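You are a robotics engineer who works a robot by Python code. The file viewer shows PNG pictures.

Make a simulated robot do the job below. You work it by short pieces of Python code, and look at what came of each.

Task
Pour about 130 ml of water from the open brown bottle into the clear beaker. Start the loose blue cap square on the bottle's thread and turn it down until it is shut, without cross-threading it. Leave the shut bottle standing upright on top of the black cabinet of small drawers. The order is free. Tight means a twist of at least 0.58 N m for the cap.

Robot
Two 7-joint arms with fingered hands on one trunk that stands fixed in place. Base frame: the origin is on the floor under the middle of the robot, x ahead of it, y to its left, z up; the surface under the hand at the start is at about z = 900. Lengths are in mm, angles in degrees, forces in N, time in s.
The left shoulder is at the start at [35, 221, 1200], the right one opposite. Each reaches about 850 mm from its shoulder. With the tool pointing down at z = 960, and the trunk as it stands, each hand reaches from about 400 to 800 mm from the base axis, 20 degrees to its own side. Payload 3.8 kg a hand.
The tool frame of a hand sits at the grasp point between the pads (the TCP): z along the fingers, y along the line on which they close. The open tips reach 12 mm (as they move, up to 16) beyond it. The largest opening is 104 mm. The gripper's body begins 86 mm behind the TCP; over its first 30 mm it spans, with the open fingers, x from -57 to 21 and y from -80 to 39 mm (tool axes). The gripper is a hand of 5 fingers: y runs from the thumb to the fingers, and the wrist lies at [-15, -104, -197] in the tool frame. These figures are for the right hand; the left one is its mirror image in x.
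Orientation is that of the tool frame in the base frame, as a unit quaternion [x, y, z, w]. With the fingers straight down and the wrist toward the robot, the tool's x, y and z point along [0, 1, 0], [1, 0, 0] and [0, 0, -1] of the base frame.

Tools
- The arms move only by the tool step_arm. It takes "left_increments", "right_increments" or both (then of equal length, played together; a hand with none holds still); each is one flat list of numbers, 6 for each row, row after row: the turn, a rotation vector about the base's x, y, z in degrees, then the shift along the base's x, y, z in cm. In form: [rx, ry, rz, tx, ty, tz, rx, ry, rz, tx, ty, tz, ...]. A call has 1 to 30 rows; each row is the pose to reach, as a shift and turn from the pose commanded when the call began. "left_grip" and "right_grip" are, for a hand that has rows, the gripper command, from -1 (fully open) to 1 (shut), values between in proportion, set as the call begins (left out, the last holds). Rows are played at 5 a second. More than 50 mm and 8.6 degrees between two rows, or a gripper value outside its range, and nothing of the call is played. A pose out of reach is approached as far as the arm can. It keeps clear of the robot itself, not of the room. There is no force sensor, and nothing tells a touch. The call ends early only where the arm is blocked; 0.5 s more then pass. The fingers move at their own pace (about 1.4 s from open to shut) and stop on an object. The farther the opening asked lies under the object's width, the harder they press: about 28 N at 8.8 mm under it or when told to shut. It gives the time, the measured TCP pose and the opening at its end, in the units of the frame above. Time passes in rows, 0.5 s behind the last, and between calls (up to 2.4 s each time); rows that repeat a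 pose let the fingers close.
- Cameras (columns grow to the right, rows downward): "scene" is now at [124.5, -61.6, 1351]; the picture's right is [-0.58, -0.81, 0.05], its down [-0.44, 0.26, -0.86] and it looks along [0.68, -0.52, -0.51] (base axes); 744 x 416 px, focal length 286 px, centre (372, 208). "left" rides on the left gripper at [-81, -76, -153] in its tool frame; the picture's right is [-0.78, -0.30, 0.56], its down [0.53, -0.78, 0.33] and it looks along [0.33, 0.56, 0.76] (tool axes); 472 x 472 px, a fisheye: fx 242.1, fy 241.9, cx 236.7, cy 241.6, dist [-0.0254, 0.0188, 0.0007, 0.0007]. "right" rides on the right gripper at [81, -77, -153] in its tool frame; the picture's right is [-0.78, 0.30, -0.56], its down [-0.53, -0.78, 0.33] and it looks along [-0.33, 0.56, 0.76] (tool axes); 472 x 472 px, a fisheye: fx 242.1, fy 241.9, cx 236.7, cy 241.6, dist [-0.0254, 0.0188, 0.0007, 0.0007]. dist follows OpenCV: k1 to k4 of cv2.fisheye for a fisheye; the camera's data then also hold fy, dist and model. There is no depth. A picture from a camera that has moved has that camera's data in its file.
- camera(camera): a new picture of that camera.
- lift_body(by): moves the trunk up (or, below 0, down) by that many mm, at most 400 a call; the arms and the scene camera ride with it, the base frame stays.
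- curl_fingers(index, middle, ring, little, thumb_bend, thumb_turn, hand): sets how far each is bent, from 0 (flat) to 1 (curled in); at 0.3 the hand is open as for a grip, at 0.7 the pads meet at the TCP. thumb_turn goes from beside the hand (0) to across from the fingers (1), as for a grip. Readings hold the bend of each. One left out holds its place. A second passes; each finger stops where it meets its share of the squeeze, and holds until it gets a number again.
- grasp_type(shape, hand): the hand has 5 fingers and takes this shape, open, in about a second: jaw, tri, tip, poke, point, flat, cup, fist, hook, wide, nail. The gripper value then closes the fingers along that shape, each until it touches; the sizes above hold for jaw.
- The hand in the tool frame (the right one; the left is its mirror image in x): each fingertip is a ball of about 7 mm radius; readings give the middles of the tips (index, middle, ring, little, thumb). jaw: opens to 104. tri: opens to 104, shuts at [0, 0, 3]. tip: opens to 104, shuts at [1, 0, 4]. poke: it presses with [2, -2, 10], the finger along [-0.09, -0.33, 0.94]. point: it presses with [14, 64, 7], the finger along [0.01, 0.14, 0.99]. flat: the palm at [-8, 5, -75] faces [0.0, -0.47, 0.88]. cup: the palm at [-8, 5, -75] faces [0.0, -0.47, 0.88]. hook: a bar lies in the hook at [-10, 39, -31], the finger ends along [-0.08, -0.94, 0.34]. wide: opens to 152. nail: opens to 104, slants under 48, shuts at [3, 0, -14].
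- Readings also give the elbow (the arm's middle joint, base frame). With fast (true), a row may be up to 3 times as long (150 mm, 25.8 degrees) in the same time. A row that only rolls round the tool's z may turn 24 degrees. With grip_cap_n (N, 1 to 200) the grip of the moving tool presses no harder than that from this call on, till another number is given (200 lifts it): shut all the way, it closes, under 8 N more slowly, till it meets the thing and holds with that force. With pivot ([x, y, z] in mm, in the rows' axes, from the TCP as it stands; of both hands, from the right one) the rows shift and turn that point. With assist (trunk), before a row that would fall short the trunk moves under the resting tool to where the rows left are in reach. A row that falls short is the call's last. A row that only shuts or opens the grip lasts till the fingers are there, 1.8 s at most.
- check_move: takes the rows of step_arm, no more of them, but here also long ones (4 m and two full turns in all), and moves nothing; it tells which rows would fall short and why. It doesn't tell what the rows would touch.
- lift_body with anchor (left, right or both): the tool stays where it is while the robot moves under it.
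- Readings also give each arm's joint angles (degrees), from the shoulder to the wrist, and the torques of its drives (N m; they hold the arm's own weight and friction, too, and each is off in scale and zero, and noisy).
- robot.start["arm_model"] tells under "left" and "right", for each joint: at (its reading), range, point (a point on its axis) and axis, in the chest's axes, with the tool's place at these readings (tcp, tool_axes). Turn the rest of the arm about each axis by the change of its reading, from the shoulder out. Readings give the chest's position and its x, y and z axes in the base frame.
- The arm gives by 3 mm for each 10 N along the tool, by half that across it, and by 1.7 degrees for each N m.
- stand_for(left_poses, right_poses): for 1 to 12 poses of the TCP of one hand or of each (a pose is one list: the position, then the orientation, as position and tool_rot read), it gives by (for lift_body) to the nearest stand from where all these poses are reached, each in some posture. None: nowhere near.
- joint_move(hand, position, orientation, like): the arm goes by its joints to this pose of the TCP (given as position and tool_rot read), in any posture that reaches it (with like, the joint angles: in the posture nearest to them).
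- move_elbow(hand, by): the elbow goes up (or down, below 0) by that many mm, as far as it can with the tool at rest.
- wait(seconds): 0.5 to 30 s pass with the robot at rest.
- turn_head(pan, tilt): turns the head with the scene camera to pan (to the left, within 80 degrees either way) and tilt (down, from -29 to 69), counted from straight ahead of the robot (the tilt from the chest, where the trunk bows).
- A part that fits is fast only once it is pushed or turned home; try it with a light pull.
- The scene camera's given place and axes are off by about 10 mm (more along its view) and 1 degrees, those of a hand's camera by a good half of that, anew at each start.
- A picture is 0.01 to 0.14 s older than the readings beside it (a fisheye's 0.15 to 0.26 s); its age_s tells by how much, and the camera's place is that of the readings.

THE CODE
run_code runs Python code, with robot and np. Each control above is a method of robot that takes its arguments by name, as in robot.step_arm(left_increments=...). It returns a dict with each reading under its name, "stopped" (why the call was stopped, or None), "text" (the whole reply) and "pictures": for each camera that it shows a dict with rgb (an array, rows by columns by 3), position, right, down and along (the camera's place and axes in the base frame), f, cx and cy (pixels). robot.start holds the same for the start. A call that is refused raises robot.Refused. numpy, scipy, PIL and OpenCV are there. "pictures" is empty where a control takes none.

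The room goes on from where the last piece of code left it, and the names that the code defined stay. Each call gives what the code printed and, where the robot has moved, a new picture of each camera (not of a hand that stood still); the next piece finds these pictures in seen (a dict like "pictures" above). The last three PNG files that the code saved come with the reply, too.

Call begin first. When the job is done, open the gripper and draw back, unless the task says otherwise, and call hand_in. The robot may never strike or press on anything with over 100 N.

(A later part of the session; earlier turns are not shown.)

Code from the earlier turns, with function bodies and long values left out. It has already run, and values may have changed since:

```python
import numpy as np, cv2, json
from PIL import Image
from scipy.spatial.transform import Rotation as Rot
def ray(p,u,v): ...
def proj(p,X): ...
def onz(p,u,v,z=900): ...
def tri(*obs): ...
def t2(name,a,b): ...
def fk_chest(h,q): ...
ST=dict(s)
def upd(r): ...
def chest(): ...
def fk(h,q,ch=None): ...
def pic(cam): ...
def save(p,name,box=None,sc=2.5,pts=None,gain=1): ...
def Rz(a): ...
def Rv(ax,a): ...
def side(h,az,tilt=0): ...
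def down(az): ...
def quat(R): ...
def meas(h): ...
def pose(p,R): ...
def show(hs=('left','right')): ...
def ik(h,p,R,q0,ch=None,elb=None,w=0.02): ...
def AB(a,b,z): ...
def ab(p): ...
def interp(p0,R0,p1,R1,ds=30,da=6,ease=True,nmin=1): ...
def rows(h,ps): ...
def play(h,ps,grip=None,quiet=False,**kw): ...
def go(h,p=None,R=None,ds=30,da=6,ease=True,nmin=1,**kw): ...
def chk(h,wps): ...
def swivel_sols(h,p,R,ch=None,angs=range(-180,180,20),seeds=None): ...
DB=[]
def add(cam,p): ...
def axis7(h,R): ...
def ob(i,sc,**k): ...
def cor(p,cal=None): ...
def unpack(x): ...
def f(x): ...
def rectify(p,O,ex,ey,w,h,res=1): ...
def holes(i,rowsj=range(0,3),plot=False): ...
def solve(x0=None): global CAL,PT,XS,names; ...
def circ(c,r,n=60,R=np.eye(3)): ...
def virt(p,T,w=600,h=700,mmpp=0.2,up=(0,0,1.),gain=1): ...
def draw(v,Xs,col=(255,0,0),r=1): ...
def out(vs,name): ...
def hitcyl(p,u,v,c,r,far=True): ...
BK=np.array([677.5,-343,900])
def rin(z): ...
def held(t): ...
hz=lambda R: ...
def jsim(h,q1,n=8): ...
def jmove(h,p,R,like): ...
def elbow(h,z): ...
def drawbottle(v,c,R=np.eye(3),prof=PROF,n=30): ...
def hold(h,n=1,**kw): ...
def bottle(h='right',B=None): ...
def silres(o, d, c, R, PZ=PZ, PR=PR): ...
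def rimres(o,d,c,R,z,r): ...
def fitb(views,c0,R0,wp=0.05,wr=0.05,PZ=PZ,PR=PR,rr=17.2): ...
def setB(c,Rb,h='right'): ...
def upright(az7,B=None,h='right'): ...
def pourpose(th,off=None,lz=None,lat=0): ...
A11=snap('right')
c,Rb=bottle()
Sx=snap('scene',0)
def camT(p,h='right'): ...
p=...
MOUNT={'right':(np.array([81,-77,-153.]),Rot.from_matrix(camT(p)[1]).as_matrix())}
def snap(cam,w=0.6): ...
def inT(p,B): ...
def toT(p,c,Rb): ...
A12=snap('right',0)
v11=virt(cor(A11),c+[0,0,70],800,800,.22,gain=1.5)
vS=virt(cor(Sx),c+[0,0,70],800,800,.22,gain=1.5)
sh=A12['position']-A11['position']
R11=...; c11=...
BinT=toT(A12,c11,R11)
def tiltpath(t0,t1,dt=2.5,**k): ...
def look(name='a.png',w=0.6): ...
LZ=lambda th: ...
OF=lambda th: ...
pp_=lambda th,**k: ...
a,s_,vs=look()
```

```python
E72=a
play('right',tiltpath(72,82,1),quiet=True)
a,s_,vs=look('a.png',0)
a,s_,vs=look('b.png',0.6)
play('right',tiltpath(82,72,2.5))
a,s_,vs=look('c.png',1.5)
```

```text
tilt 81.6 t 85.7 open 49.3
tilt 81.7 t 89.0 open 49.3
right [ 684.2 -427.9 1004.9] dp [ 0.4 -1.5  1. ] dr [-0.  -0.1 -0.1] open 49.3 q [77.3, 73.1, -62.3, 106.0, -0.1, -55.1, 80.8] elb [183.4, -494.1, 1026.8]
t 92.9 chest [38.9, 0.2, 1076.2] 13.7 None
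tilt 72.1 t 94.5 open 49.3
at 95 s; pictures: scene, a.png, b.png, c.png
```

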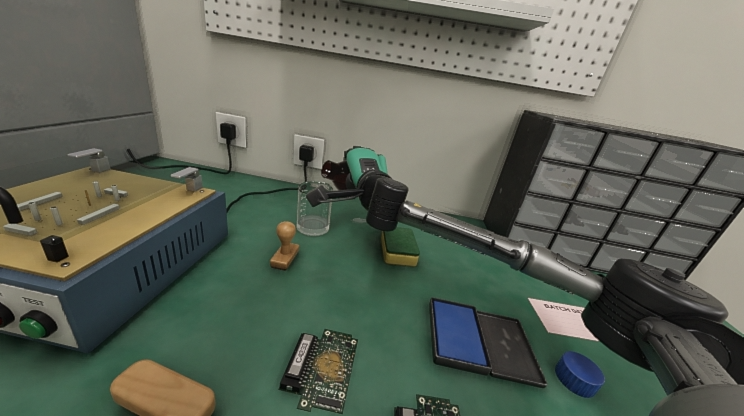

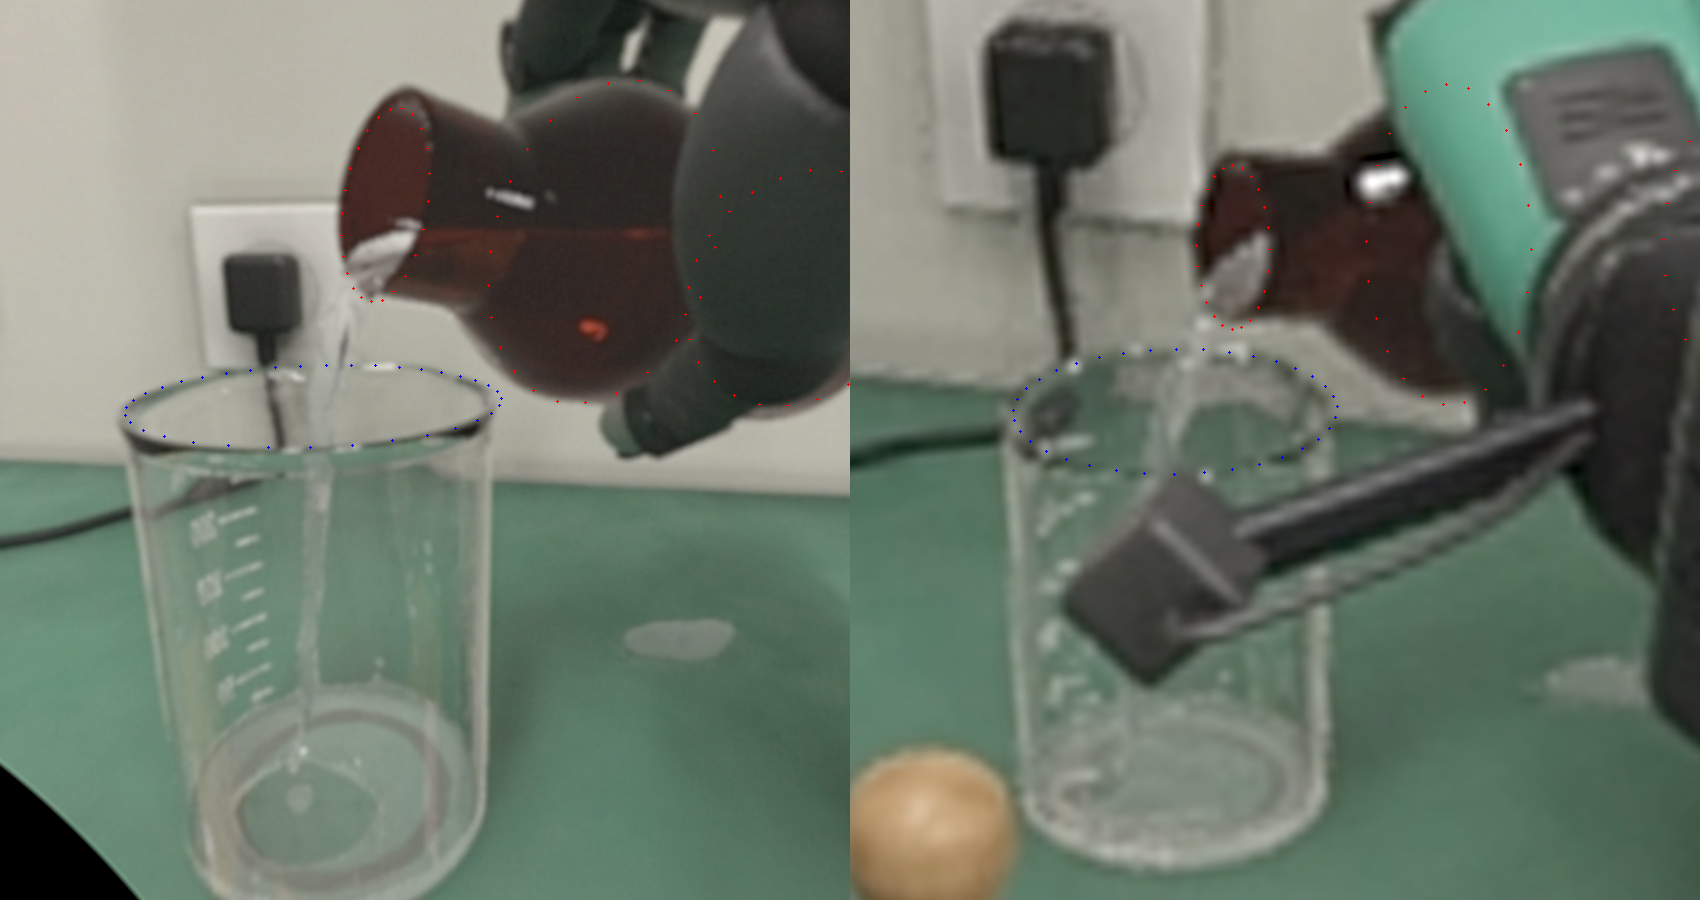

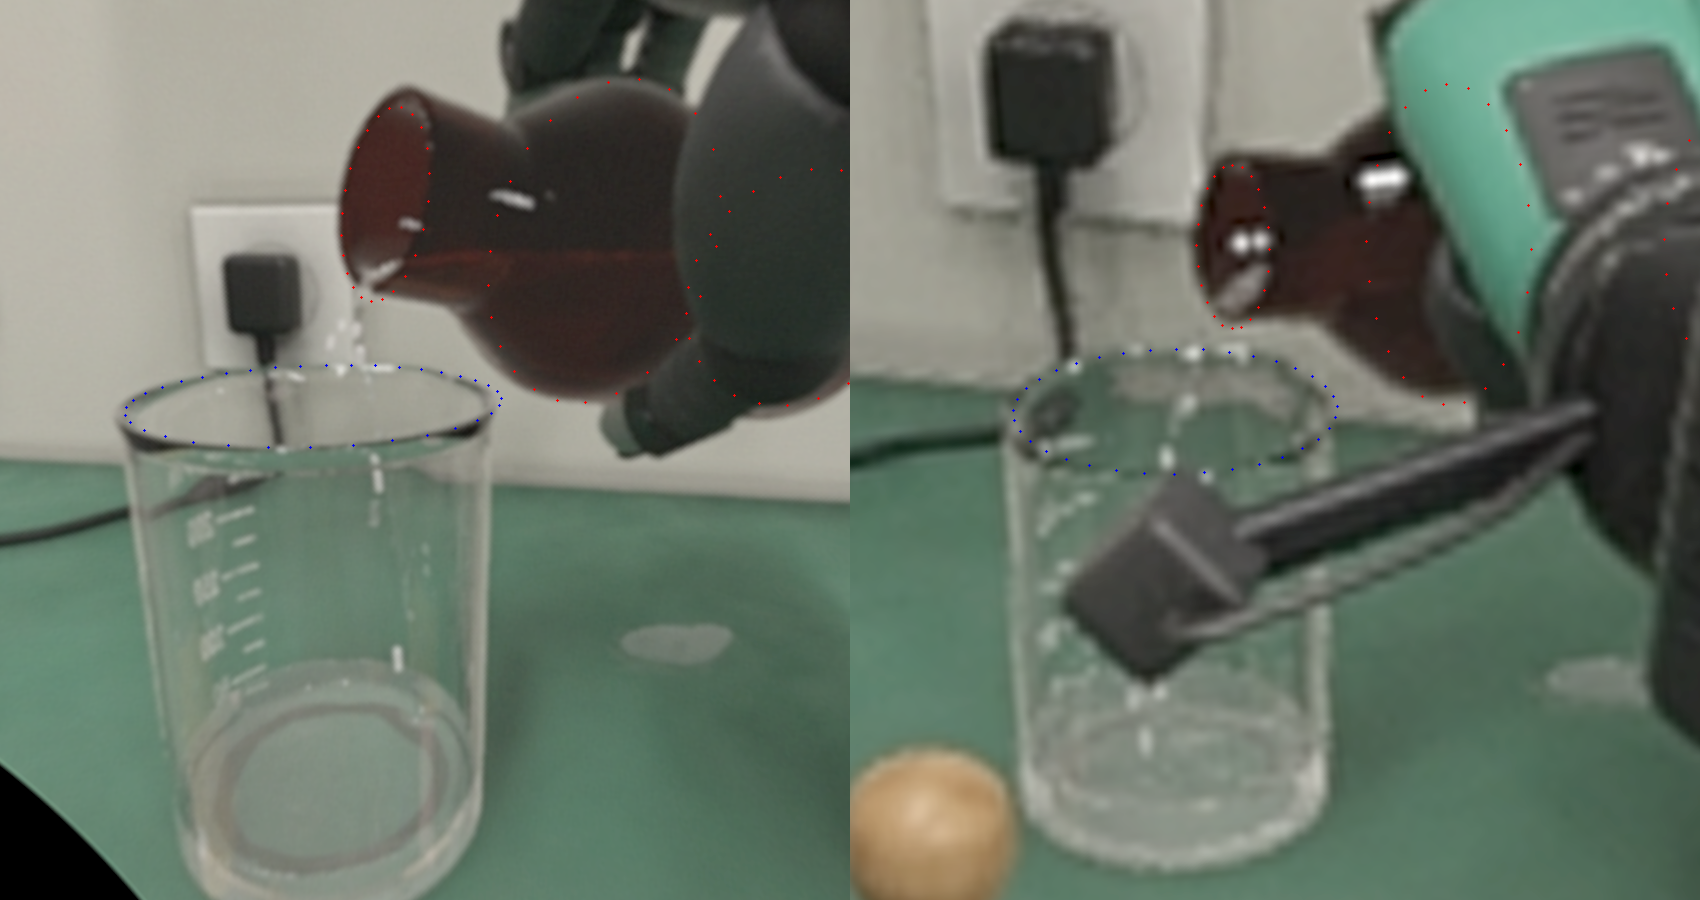

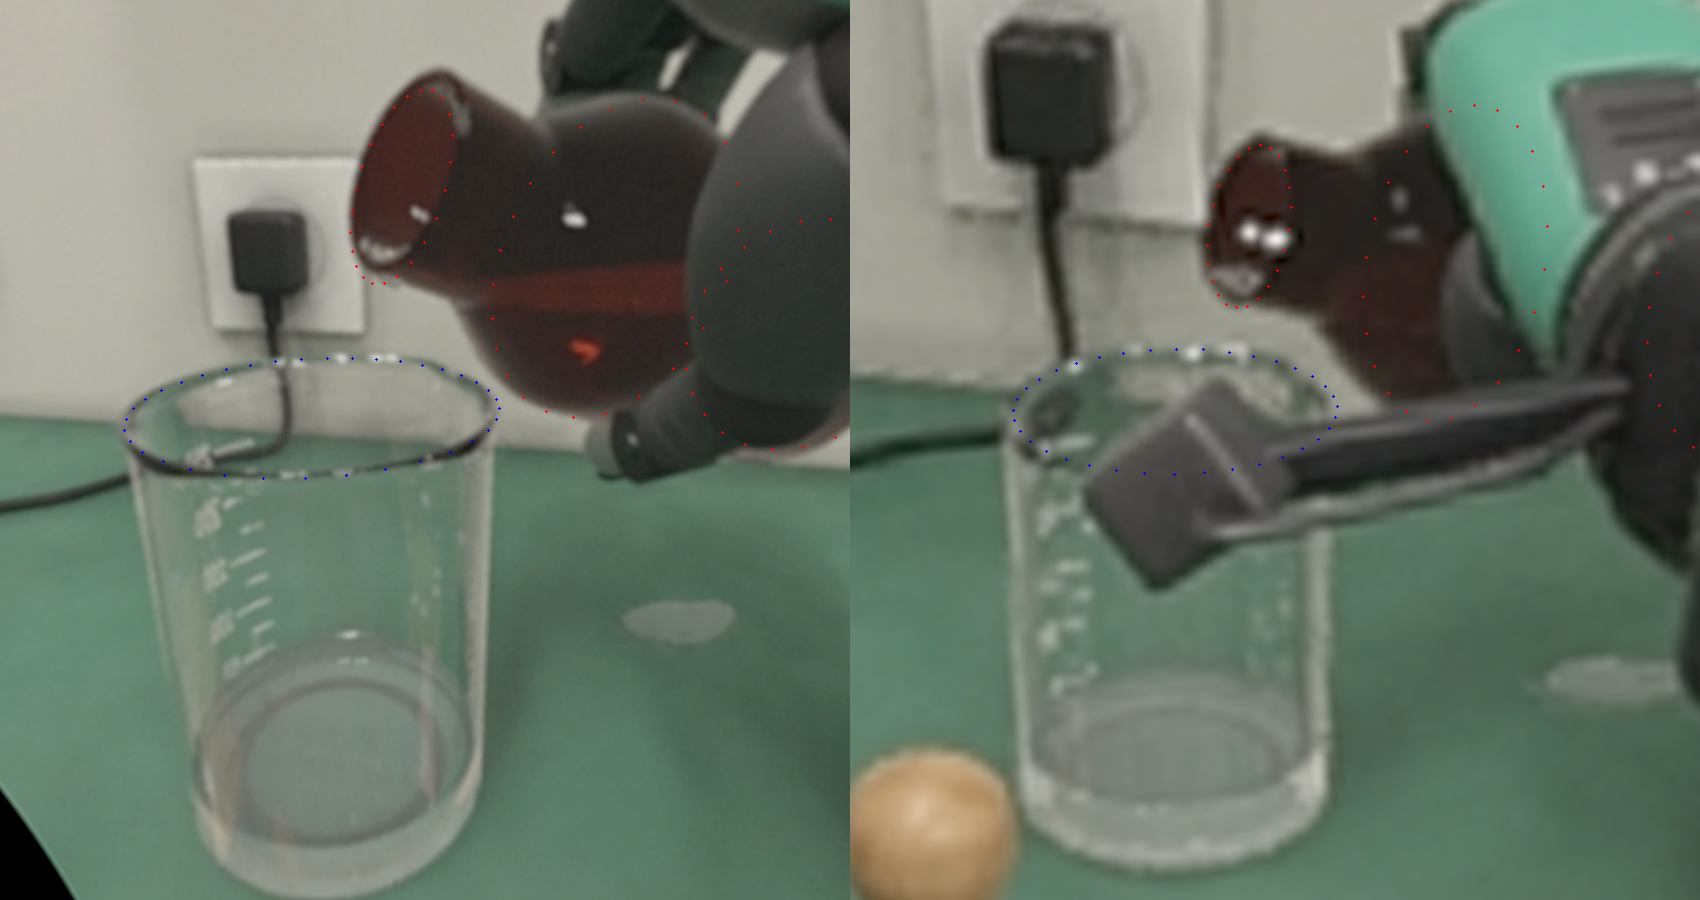

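```python
def vol(z): return 25+(z-909.6)/7.45*25
for v,near,far in[(vs[0],(322,843),(350,636)),(vs[1],(330,806),(325,675))]:
    zn=hitcyl(v,*near,BK,33.3,False)[2];zf=hitcyl(v,*far,BK,33,True)[2];print(zn,zf,vol(zn),vol(zf))
P=[onz(vs[0],*q,900) for q in[(623,620),(735,612),(680,600),(680,642)]];print(np.array(P),np.linalg.norm(P[0]-P[1]),np.linalg.norm(P[2]-P[3]))
c,Rb=inT(a,BinT);print(c,c+Rb[:,2]*84)
print([(t,round(held(t))) for t in np.arange(72,92,1)])
```

```text
919.2148551365526 915.9607747487261 57.264614552189904 46.34488170713438
917.1889189894371 913.3545868889048 50.466171105493444 37.59928486209658
[[ 679.3 -448.9  900. ]
 [ 660.7 -483.1  900. ]
 [ 675.6 -474.   900. ]
 [ 661.5 -454.5  900. ]] 38.99865299920948 23.993052713297836
[ 664.2 -489.1  992. ] [ 671.4 -409.5 1017.8]
[(np.int64(72), 221), (np.int64(73), 213), (np.int64(74), 204), (np.int64(75), 195), (np.int64(76), 187), (np.int64(77), 177), (np.int64(78), 168), (np.int64(79), 158), (np.int64(80), 149), (np.int64(81), 140), (np.int64(82), 130), (np.int64(83), 121), (np.int64(84), 112), (np.int64(85), 103), (np.int64(86), 94), (np.int64(87), 85), (np.int64(88), 77), (np.int64(89), 69), (np.int64(90), 62), (np.int64(91), 53)]
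at 95 s; pictures: none, as the robot has not moved
```

```python
LZ=lambda th:np.interp(th,[0,30,50,64,72,86,92],[1100,1070,1041,1025,1018,1012,1010])
def look(name='a.png',w=0.6,lev=(130,)):
    a=snap('right',w);s_=snap('scene',0);c,Rb=inT(a,BinT);vs=[]
    for p in(a,s_):
        v=virt(cor(p),BK+[0,-30,62],900,900,.2,gain=1.3);draw(v,circ(BK+[0,0,95.5],34.5,36),(0,0,255));vs.append(v)
        for l in lev: draw(v,circ([BK[0],BK[1],909.6+(l-25)/25*7.45],33.2,24))
    out(vs,name);print('tilt %.1f'%np.degrees(np.arccos(Rb[2,2])),'t',ST['time_s'],'open',ST['right_opening']);return a,s_,vs
play('right',tiltpath(72,83,2.8)+tiltpath(83,87.5,1.2)+[pp_(87.5)]*15,quiet=True)
a,s_,vs=look('a.png',2)
```

```text
tilt 87.3 t 101.5 open 49.3
at 102 s; pictures: scene, right, a.png
```

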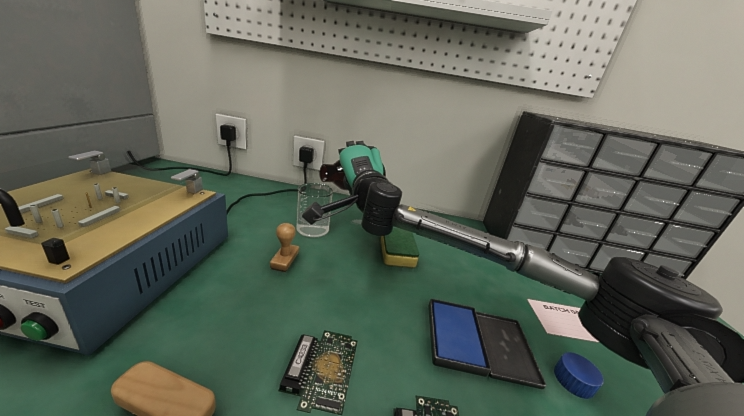

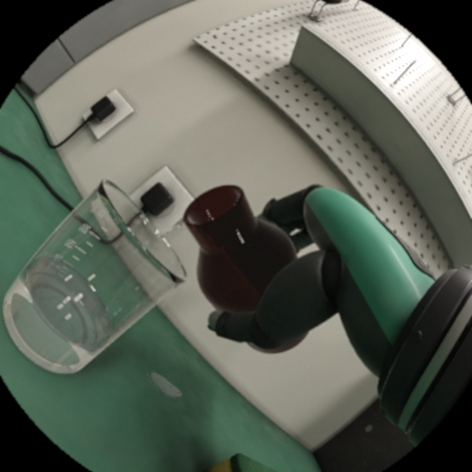

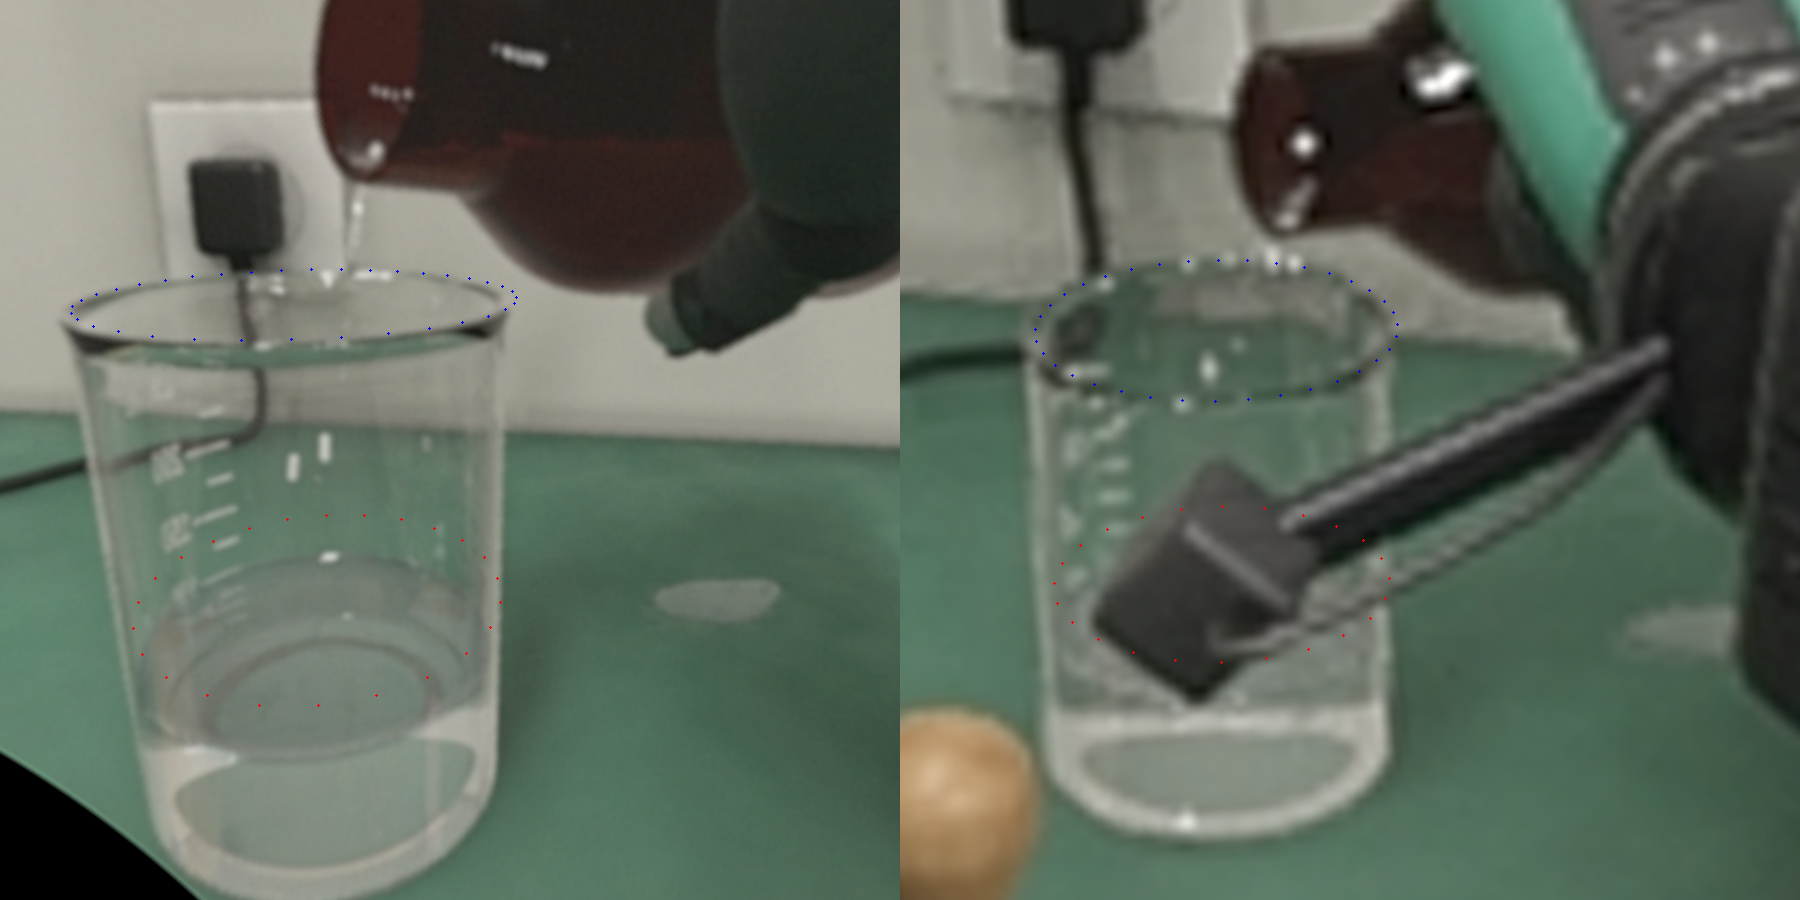

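```python
v=vs[0];print(vol(hitcyl(v,300,761,BK,33.3,False)[2]),vol(hitcyl(v,330,558,BK,33,True)[2]))
play('right',tiltpath(87.5,89.5,1)+[pp_(89.5)]*10,quiet=True)
a,s_,vs=look('a.png',1.5)
```

```text
96.28468877584966 93.55508819432502
tilt 89.2 t 108.4 open 49.5
at 109 s; pictures: scene, right, a.png
```

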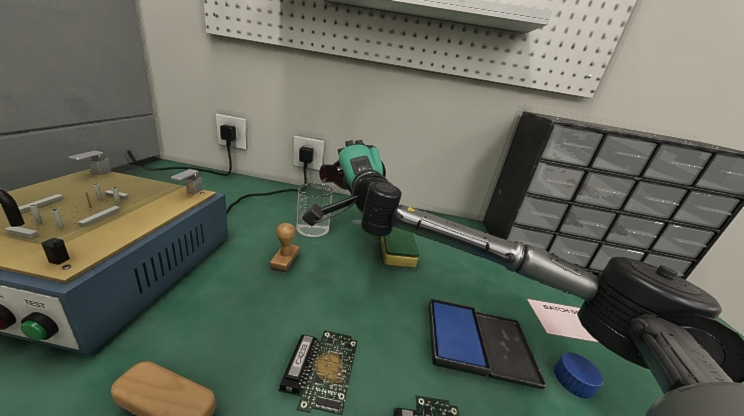

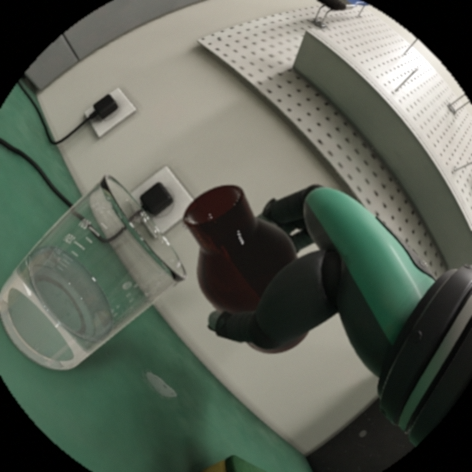

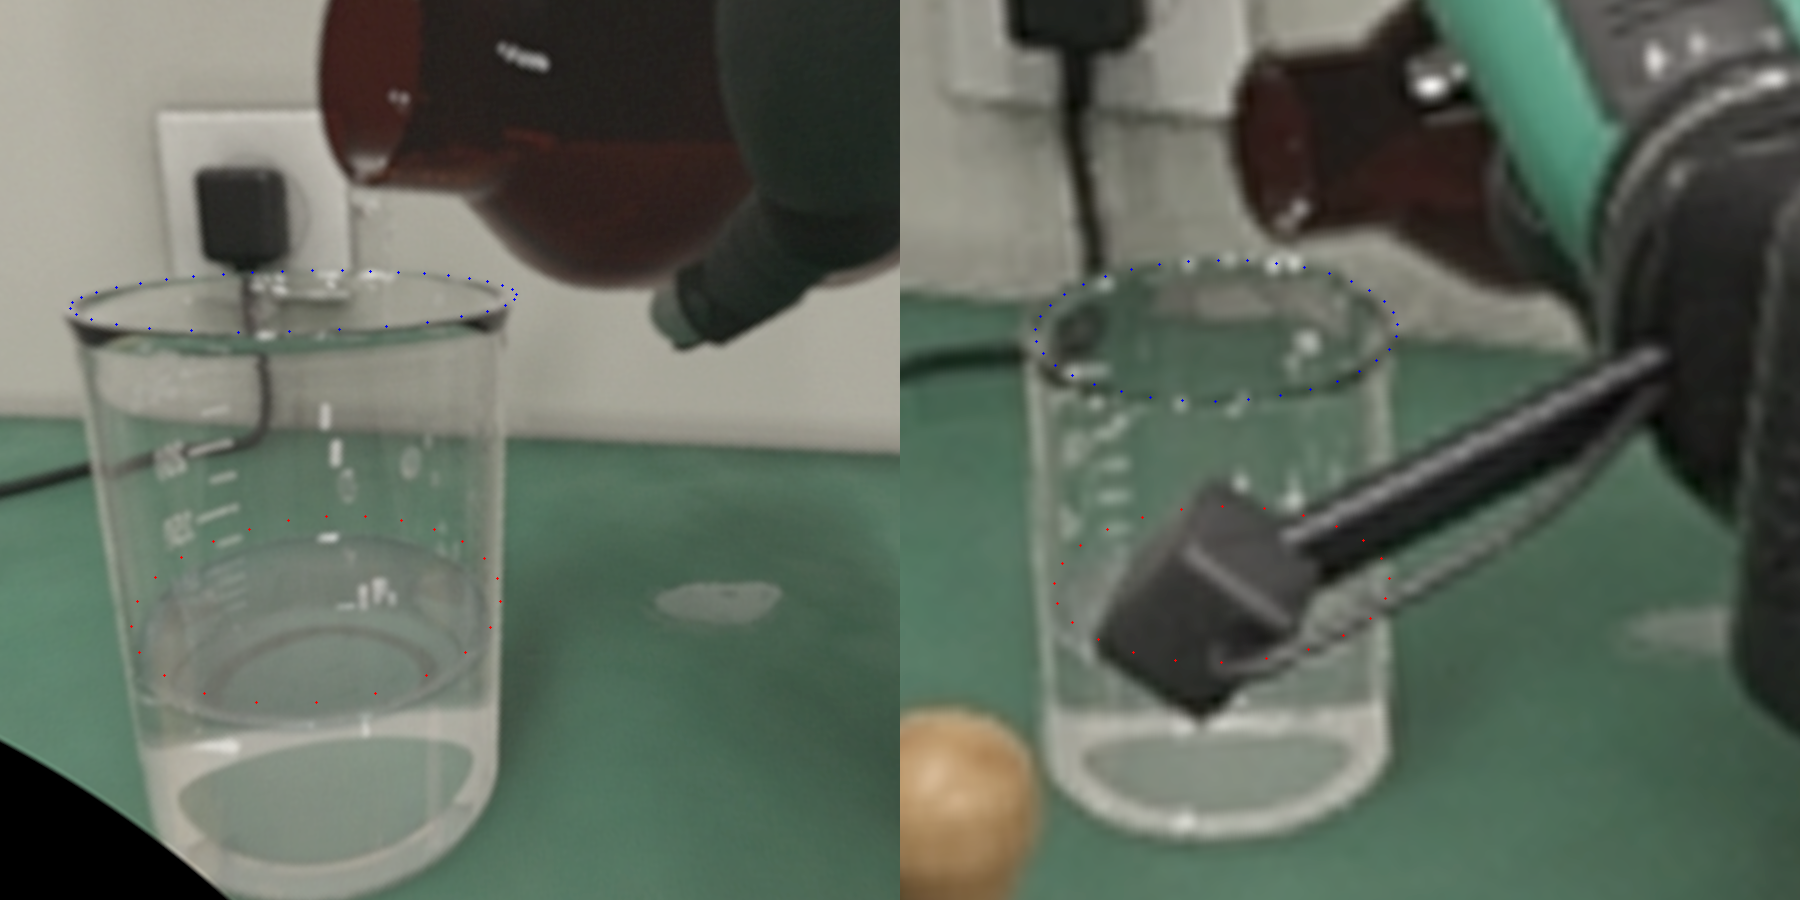

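```python
play('right',tiltpath(89.5,91.1,1)+[pp_(91.1)]*20+tiltpath(91.1,80,2.5),quiet=True)
v=vs[0];print(vol(hitcyl(v,300,727,BK,33.3,False)[2]),vol(hitcyl(v,330,538,BK,33,True)[2]))
a,s_,vs=look('a.png',2.5)
```

```text
116.31590524601474 111.90429126635605
tilt 80.2 t 119.7 open 49.5
at 120 s; pictures: scene, right, a.png
```

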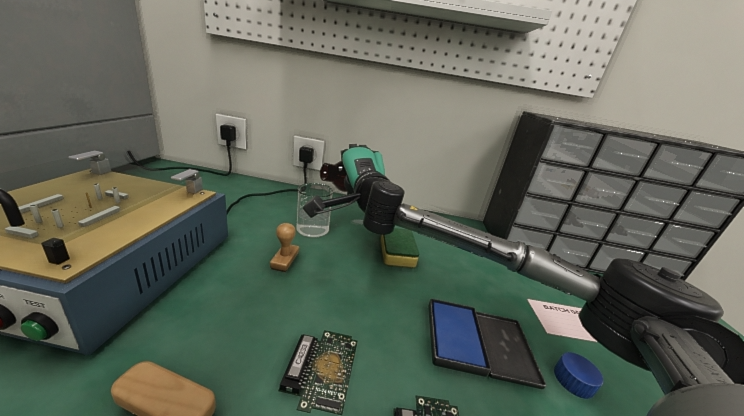

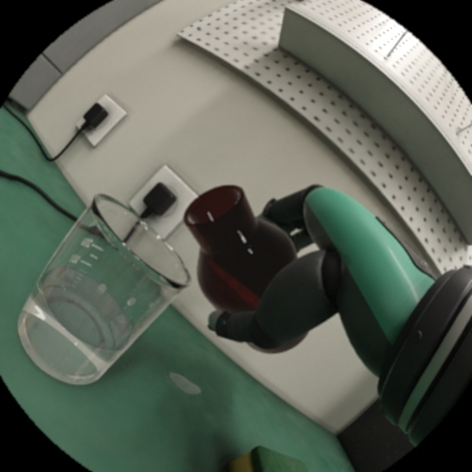

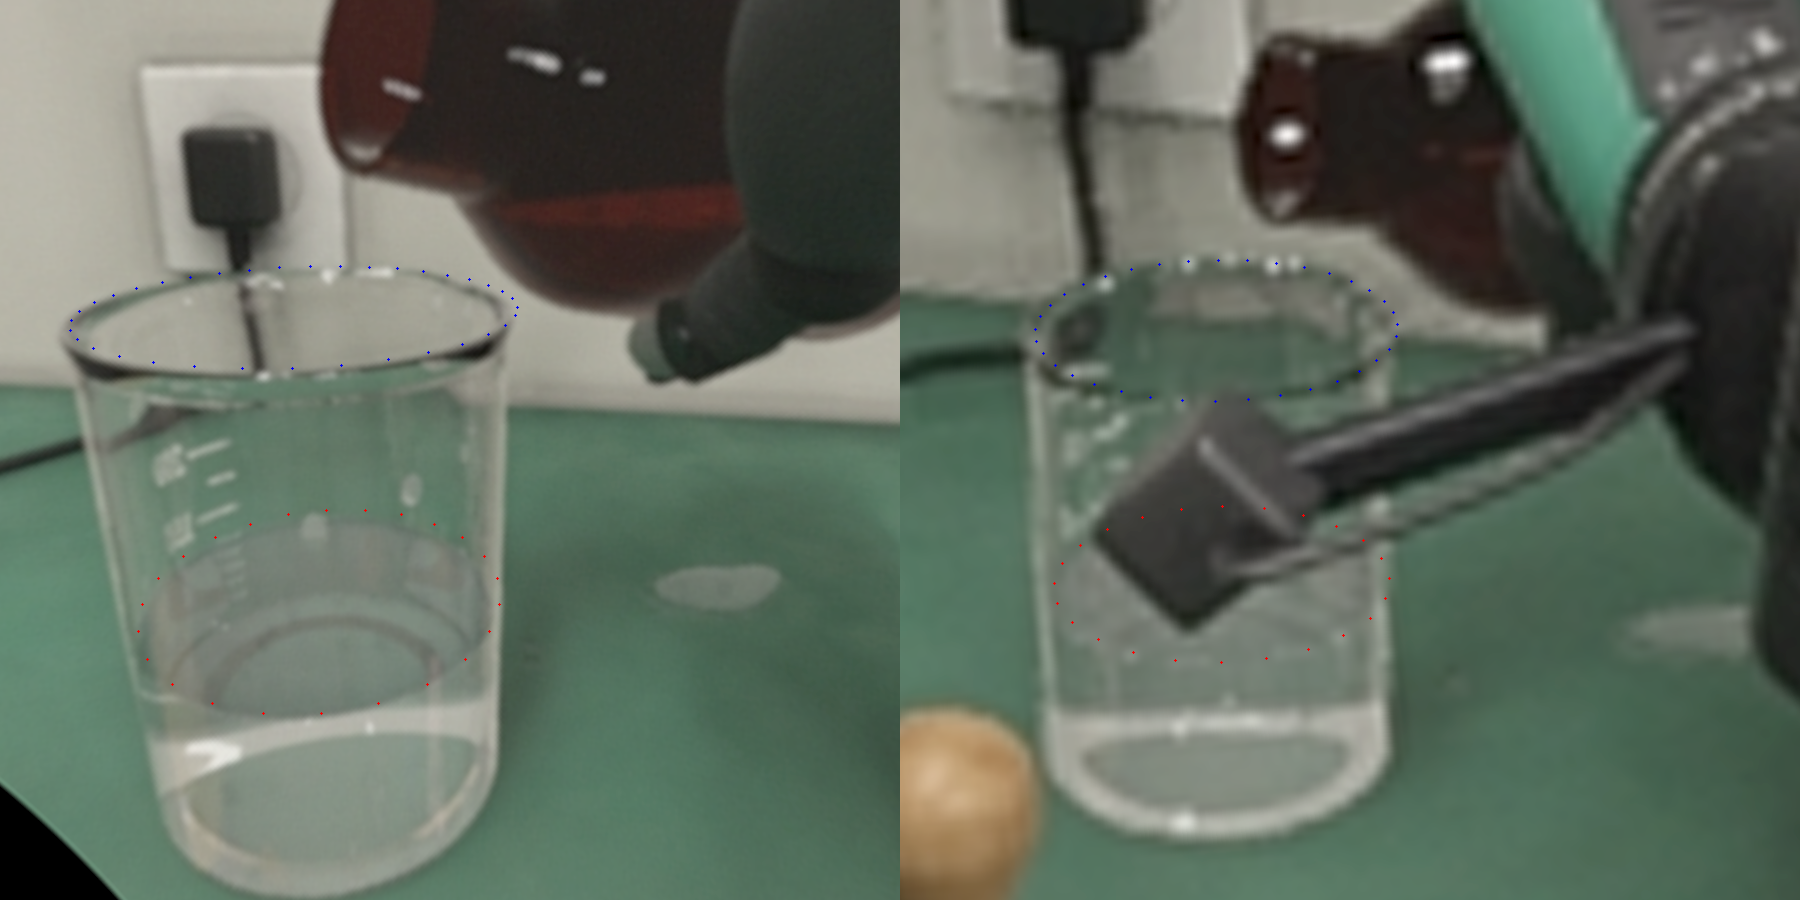

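```python
play('right',tiltpath(80,55,2.5),quiet=True)
a1,s1,vs1=look('a.png',1)
play('right',tiltpath(55,0,2.5))
a,s_,vs=look('b.png',1)
```

```text
tilt 55.1 t 123.0 open 49.5
right [ 682.  -451.8 1028.8] dp [0.5 0.4 0.3] dr [-0.1  0.2  0. ] open 49.0 q [74.0, 80.8, -52.5, 95.7, 49.3, -34.6, 108.7] elb [146.4, -504.5, 1050.5]
t 127.9 chest [38.7, -1.0, 1079.1] 13.5 None
tilt 0.1 t 128.9 open 49.0
at 129 s; pictures: scene, right, a.png, b.png
```

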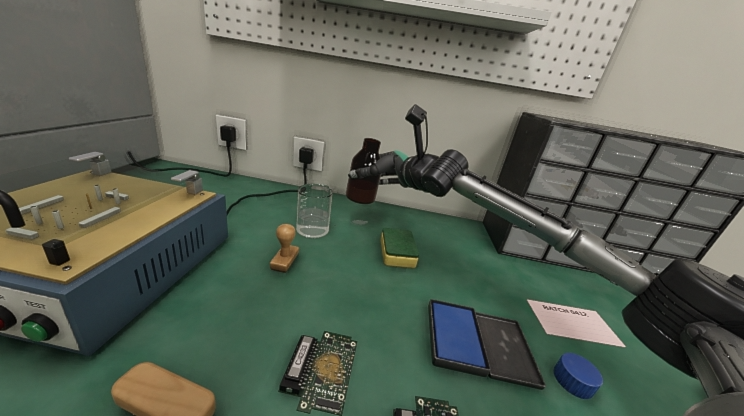

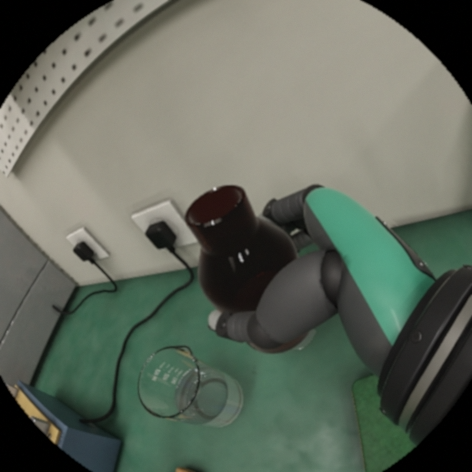

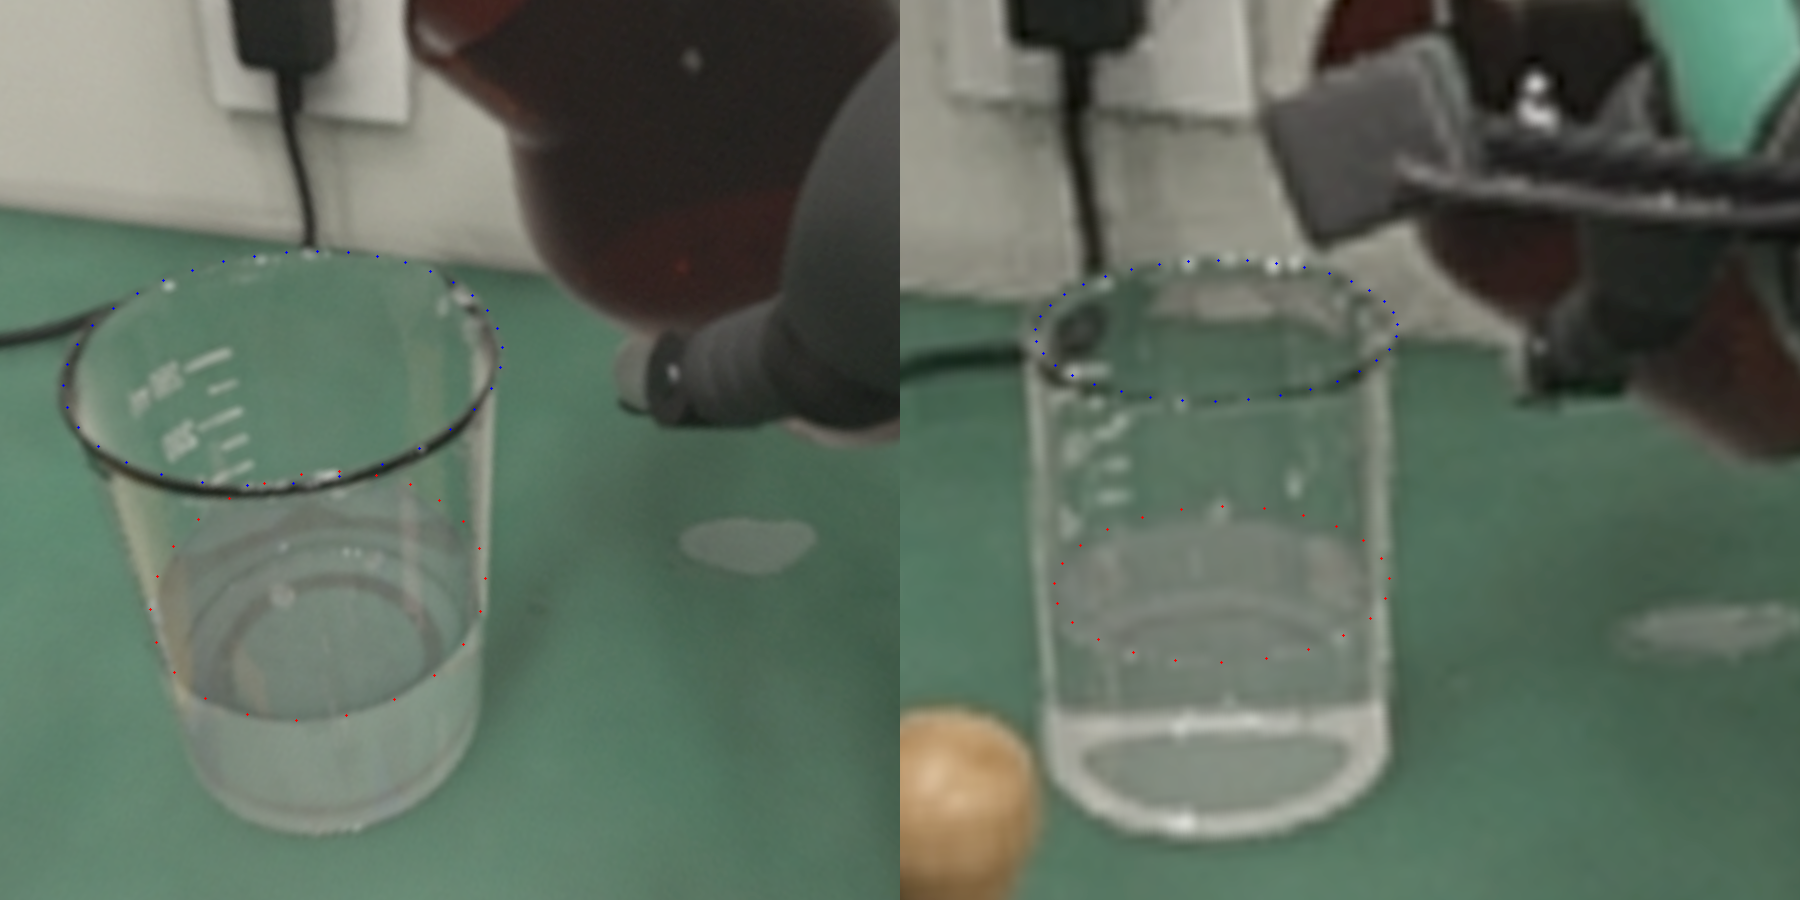

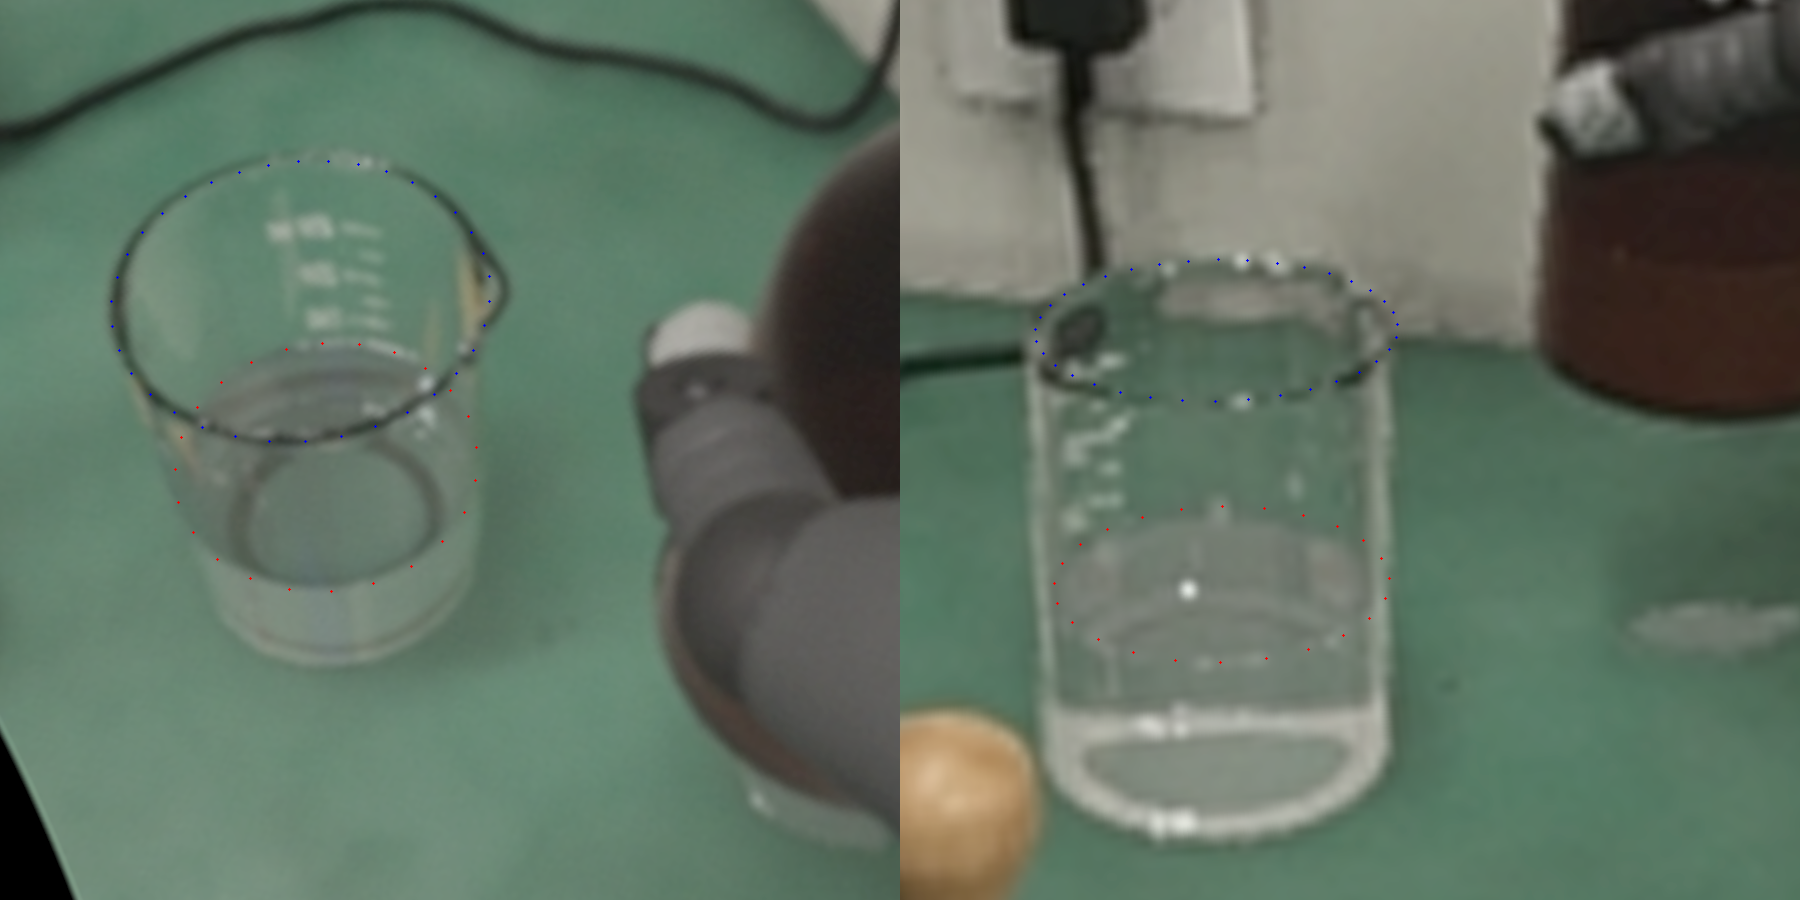

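```python
def topmap(p,z=900):
    im=rectify(cor(p),np.array([900,350,z]),np.array([0,-1.,0]),np.array([-1.,0,0]),1200,900,1).copy()
    for x in range(0,901,100):
        cv2.line(im,(0,900-x),(1200,900-x),(255,255,0),1);cv2.putText(im,str(x),(2,900-x-3),0,.5,(255,255,255),1)
    for y in range(-800,351,100):
        cv2.line(im,(350-y,0),(350-y,900),(255,255,0),1);cv2.putText(im,str(y),(352-y,14),0,.5,(255,255,255),1)
    return im
Image.fromarray(topmap(DB[5])).save('a.png')
Image.fromarray(topmap(DB[2])).save('b.png')
```

```text
at 129 s; pictures: a.png, b.png
```

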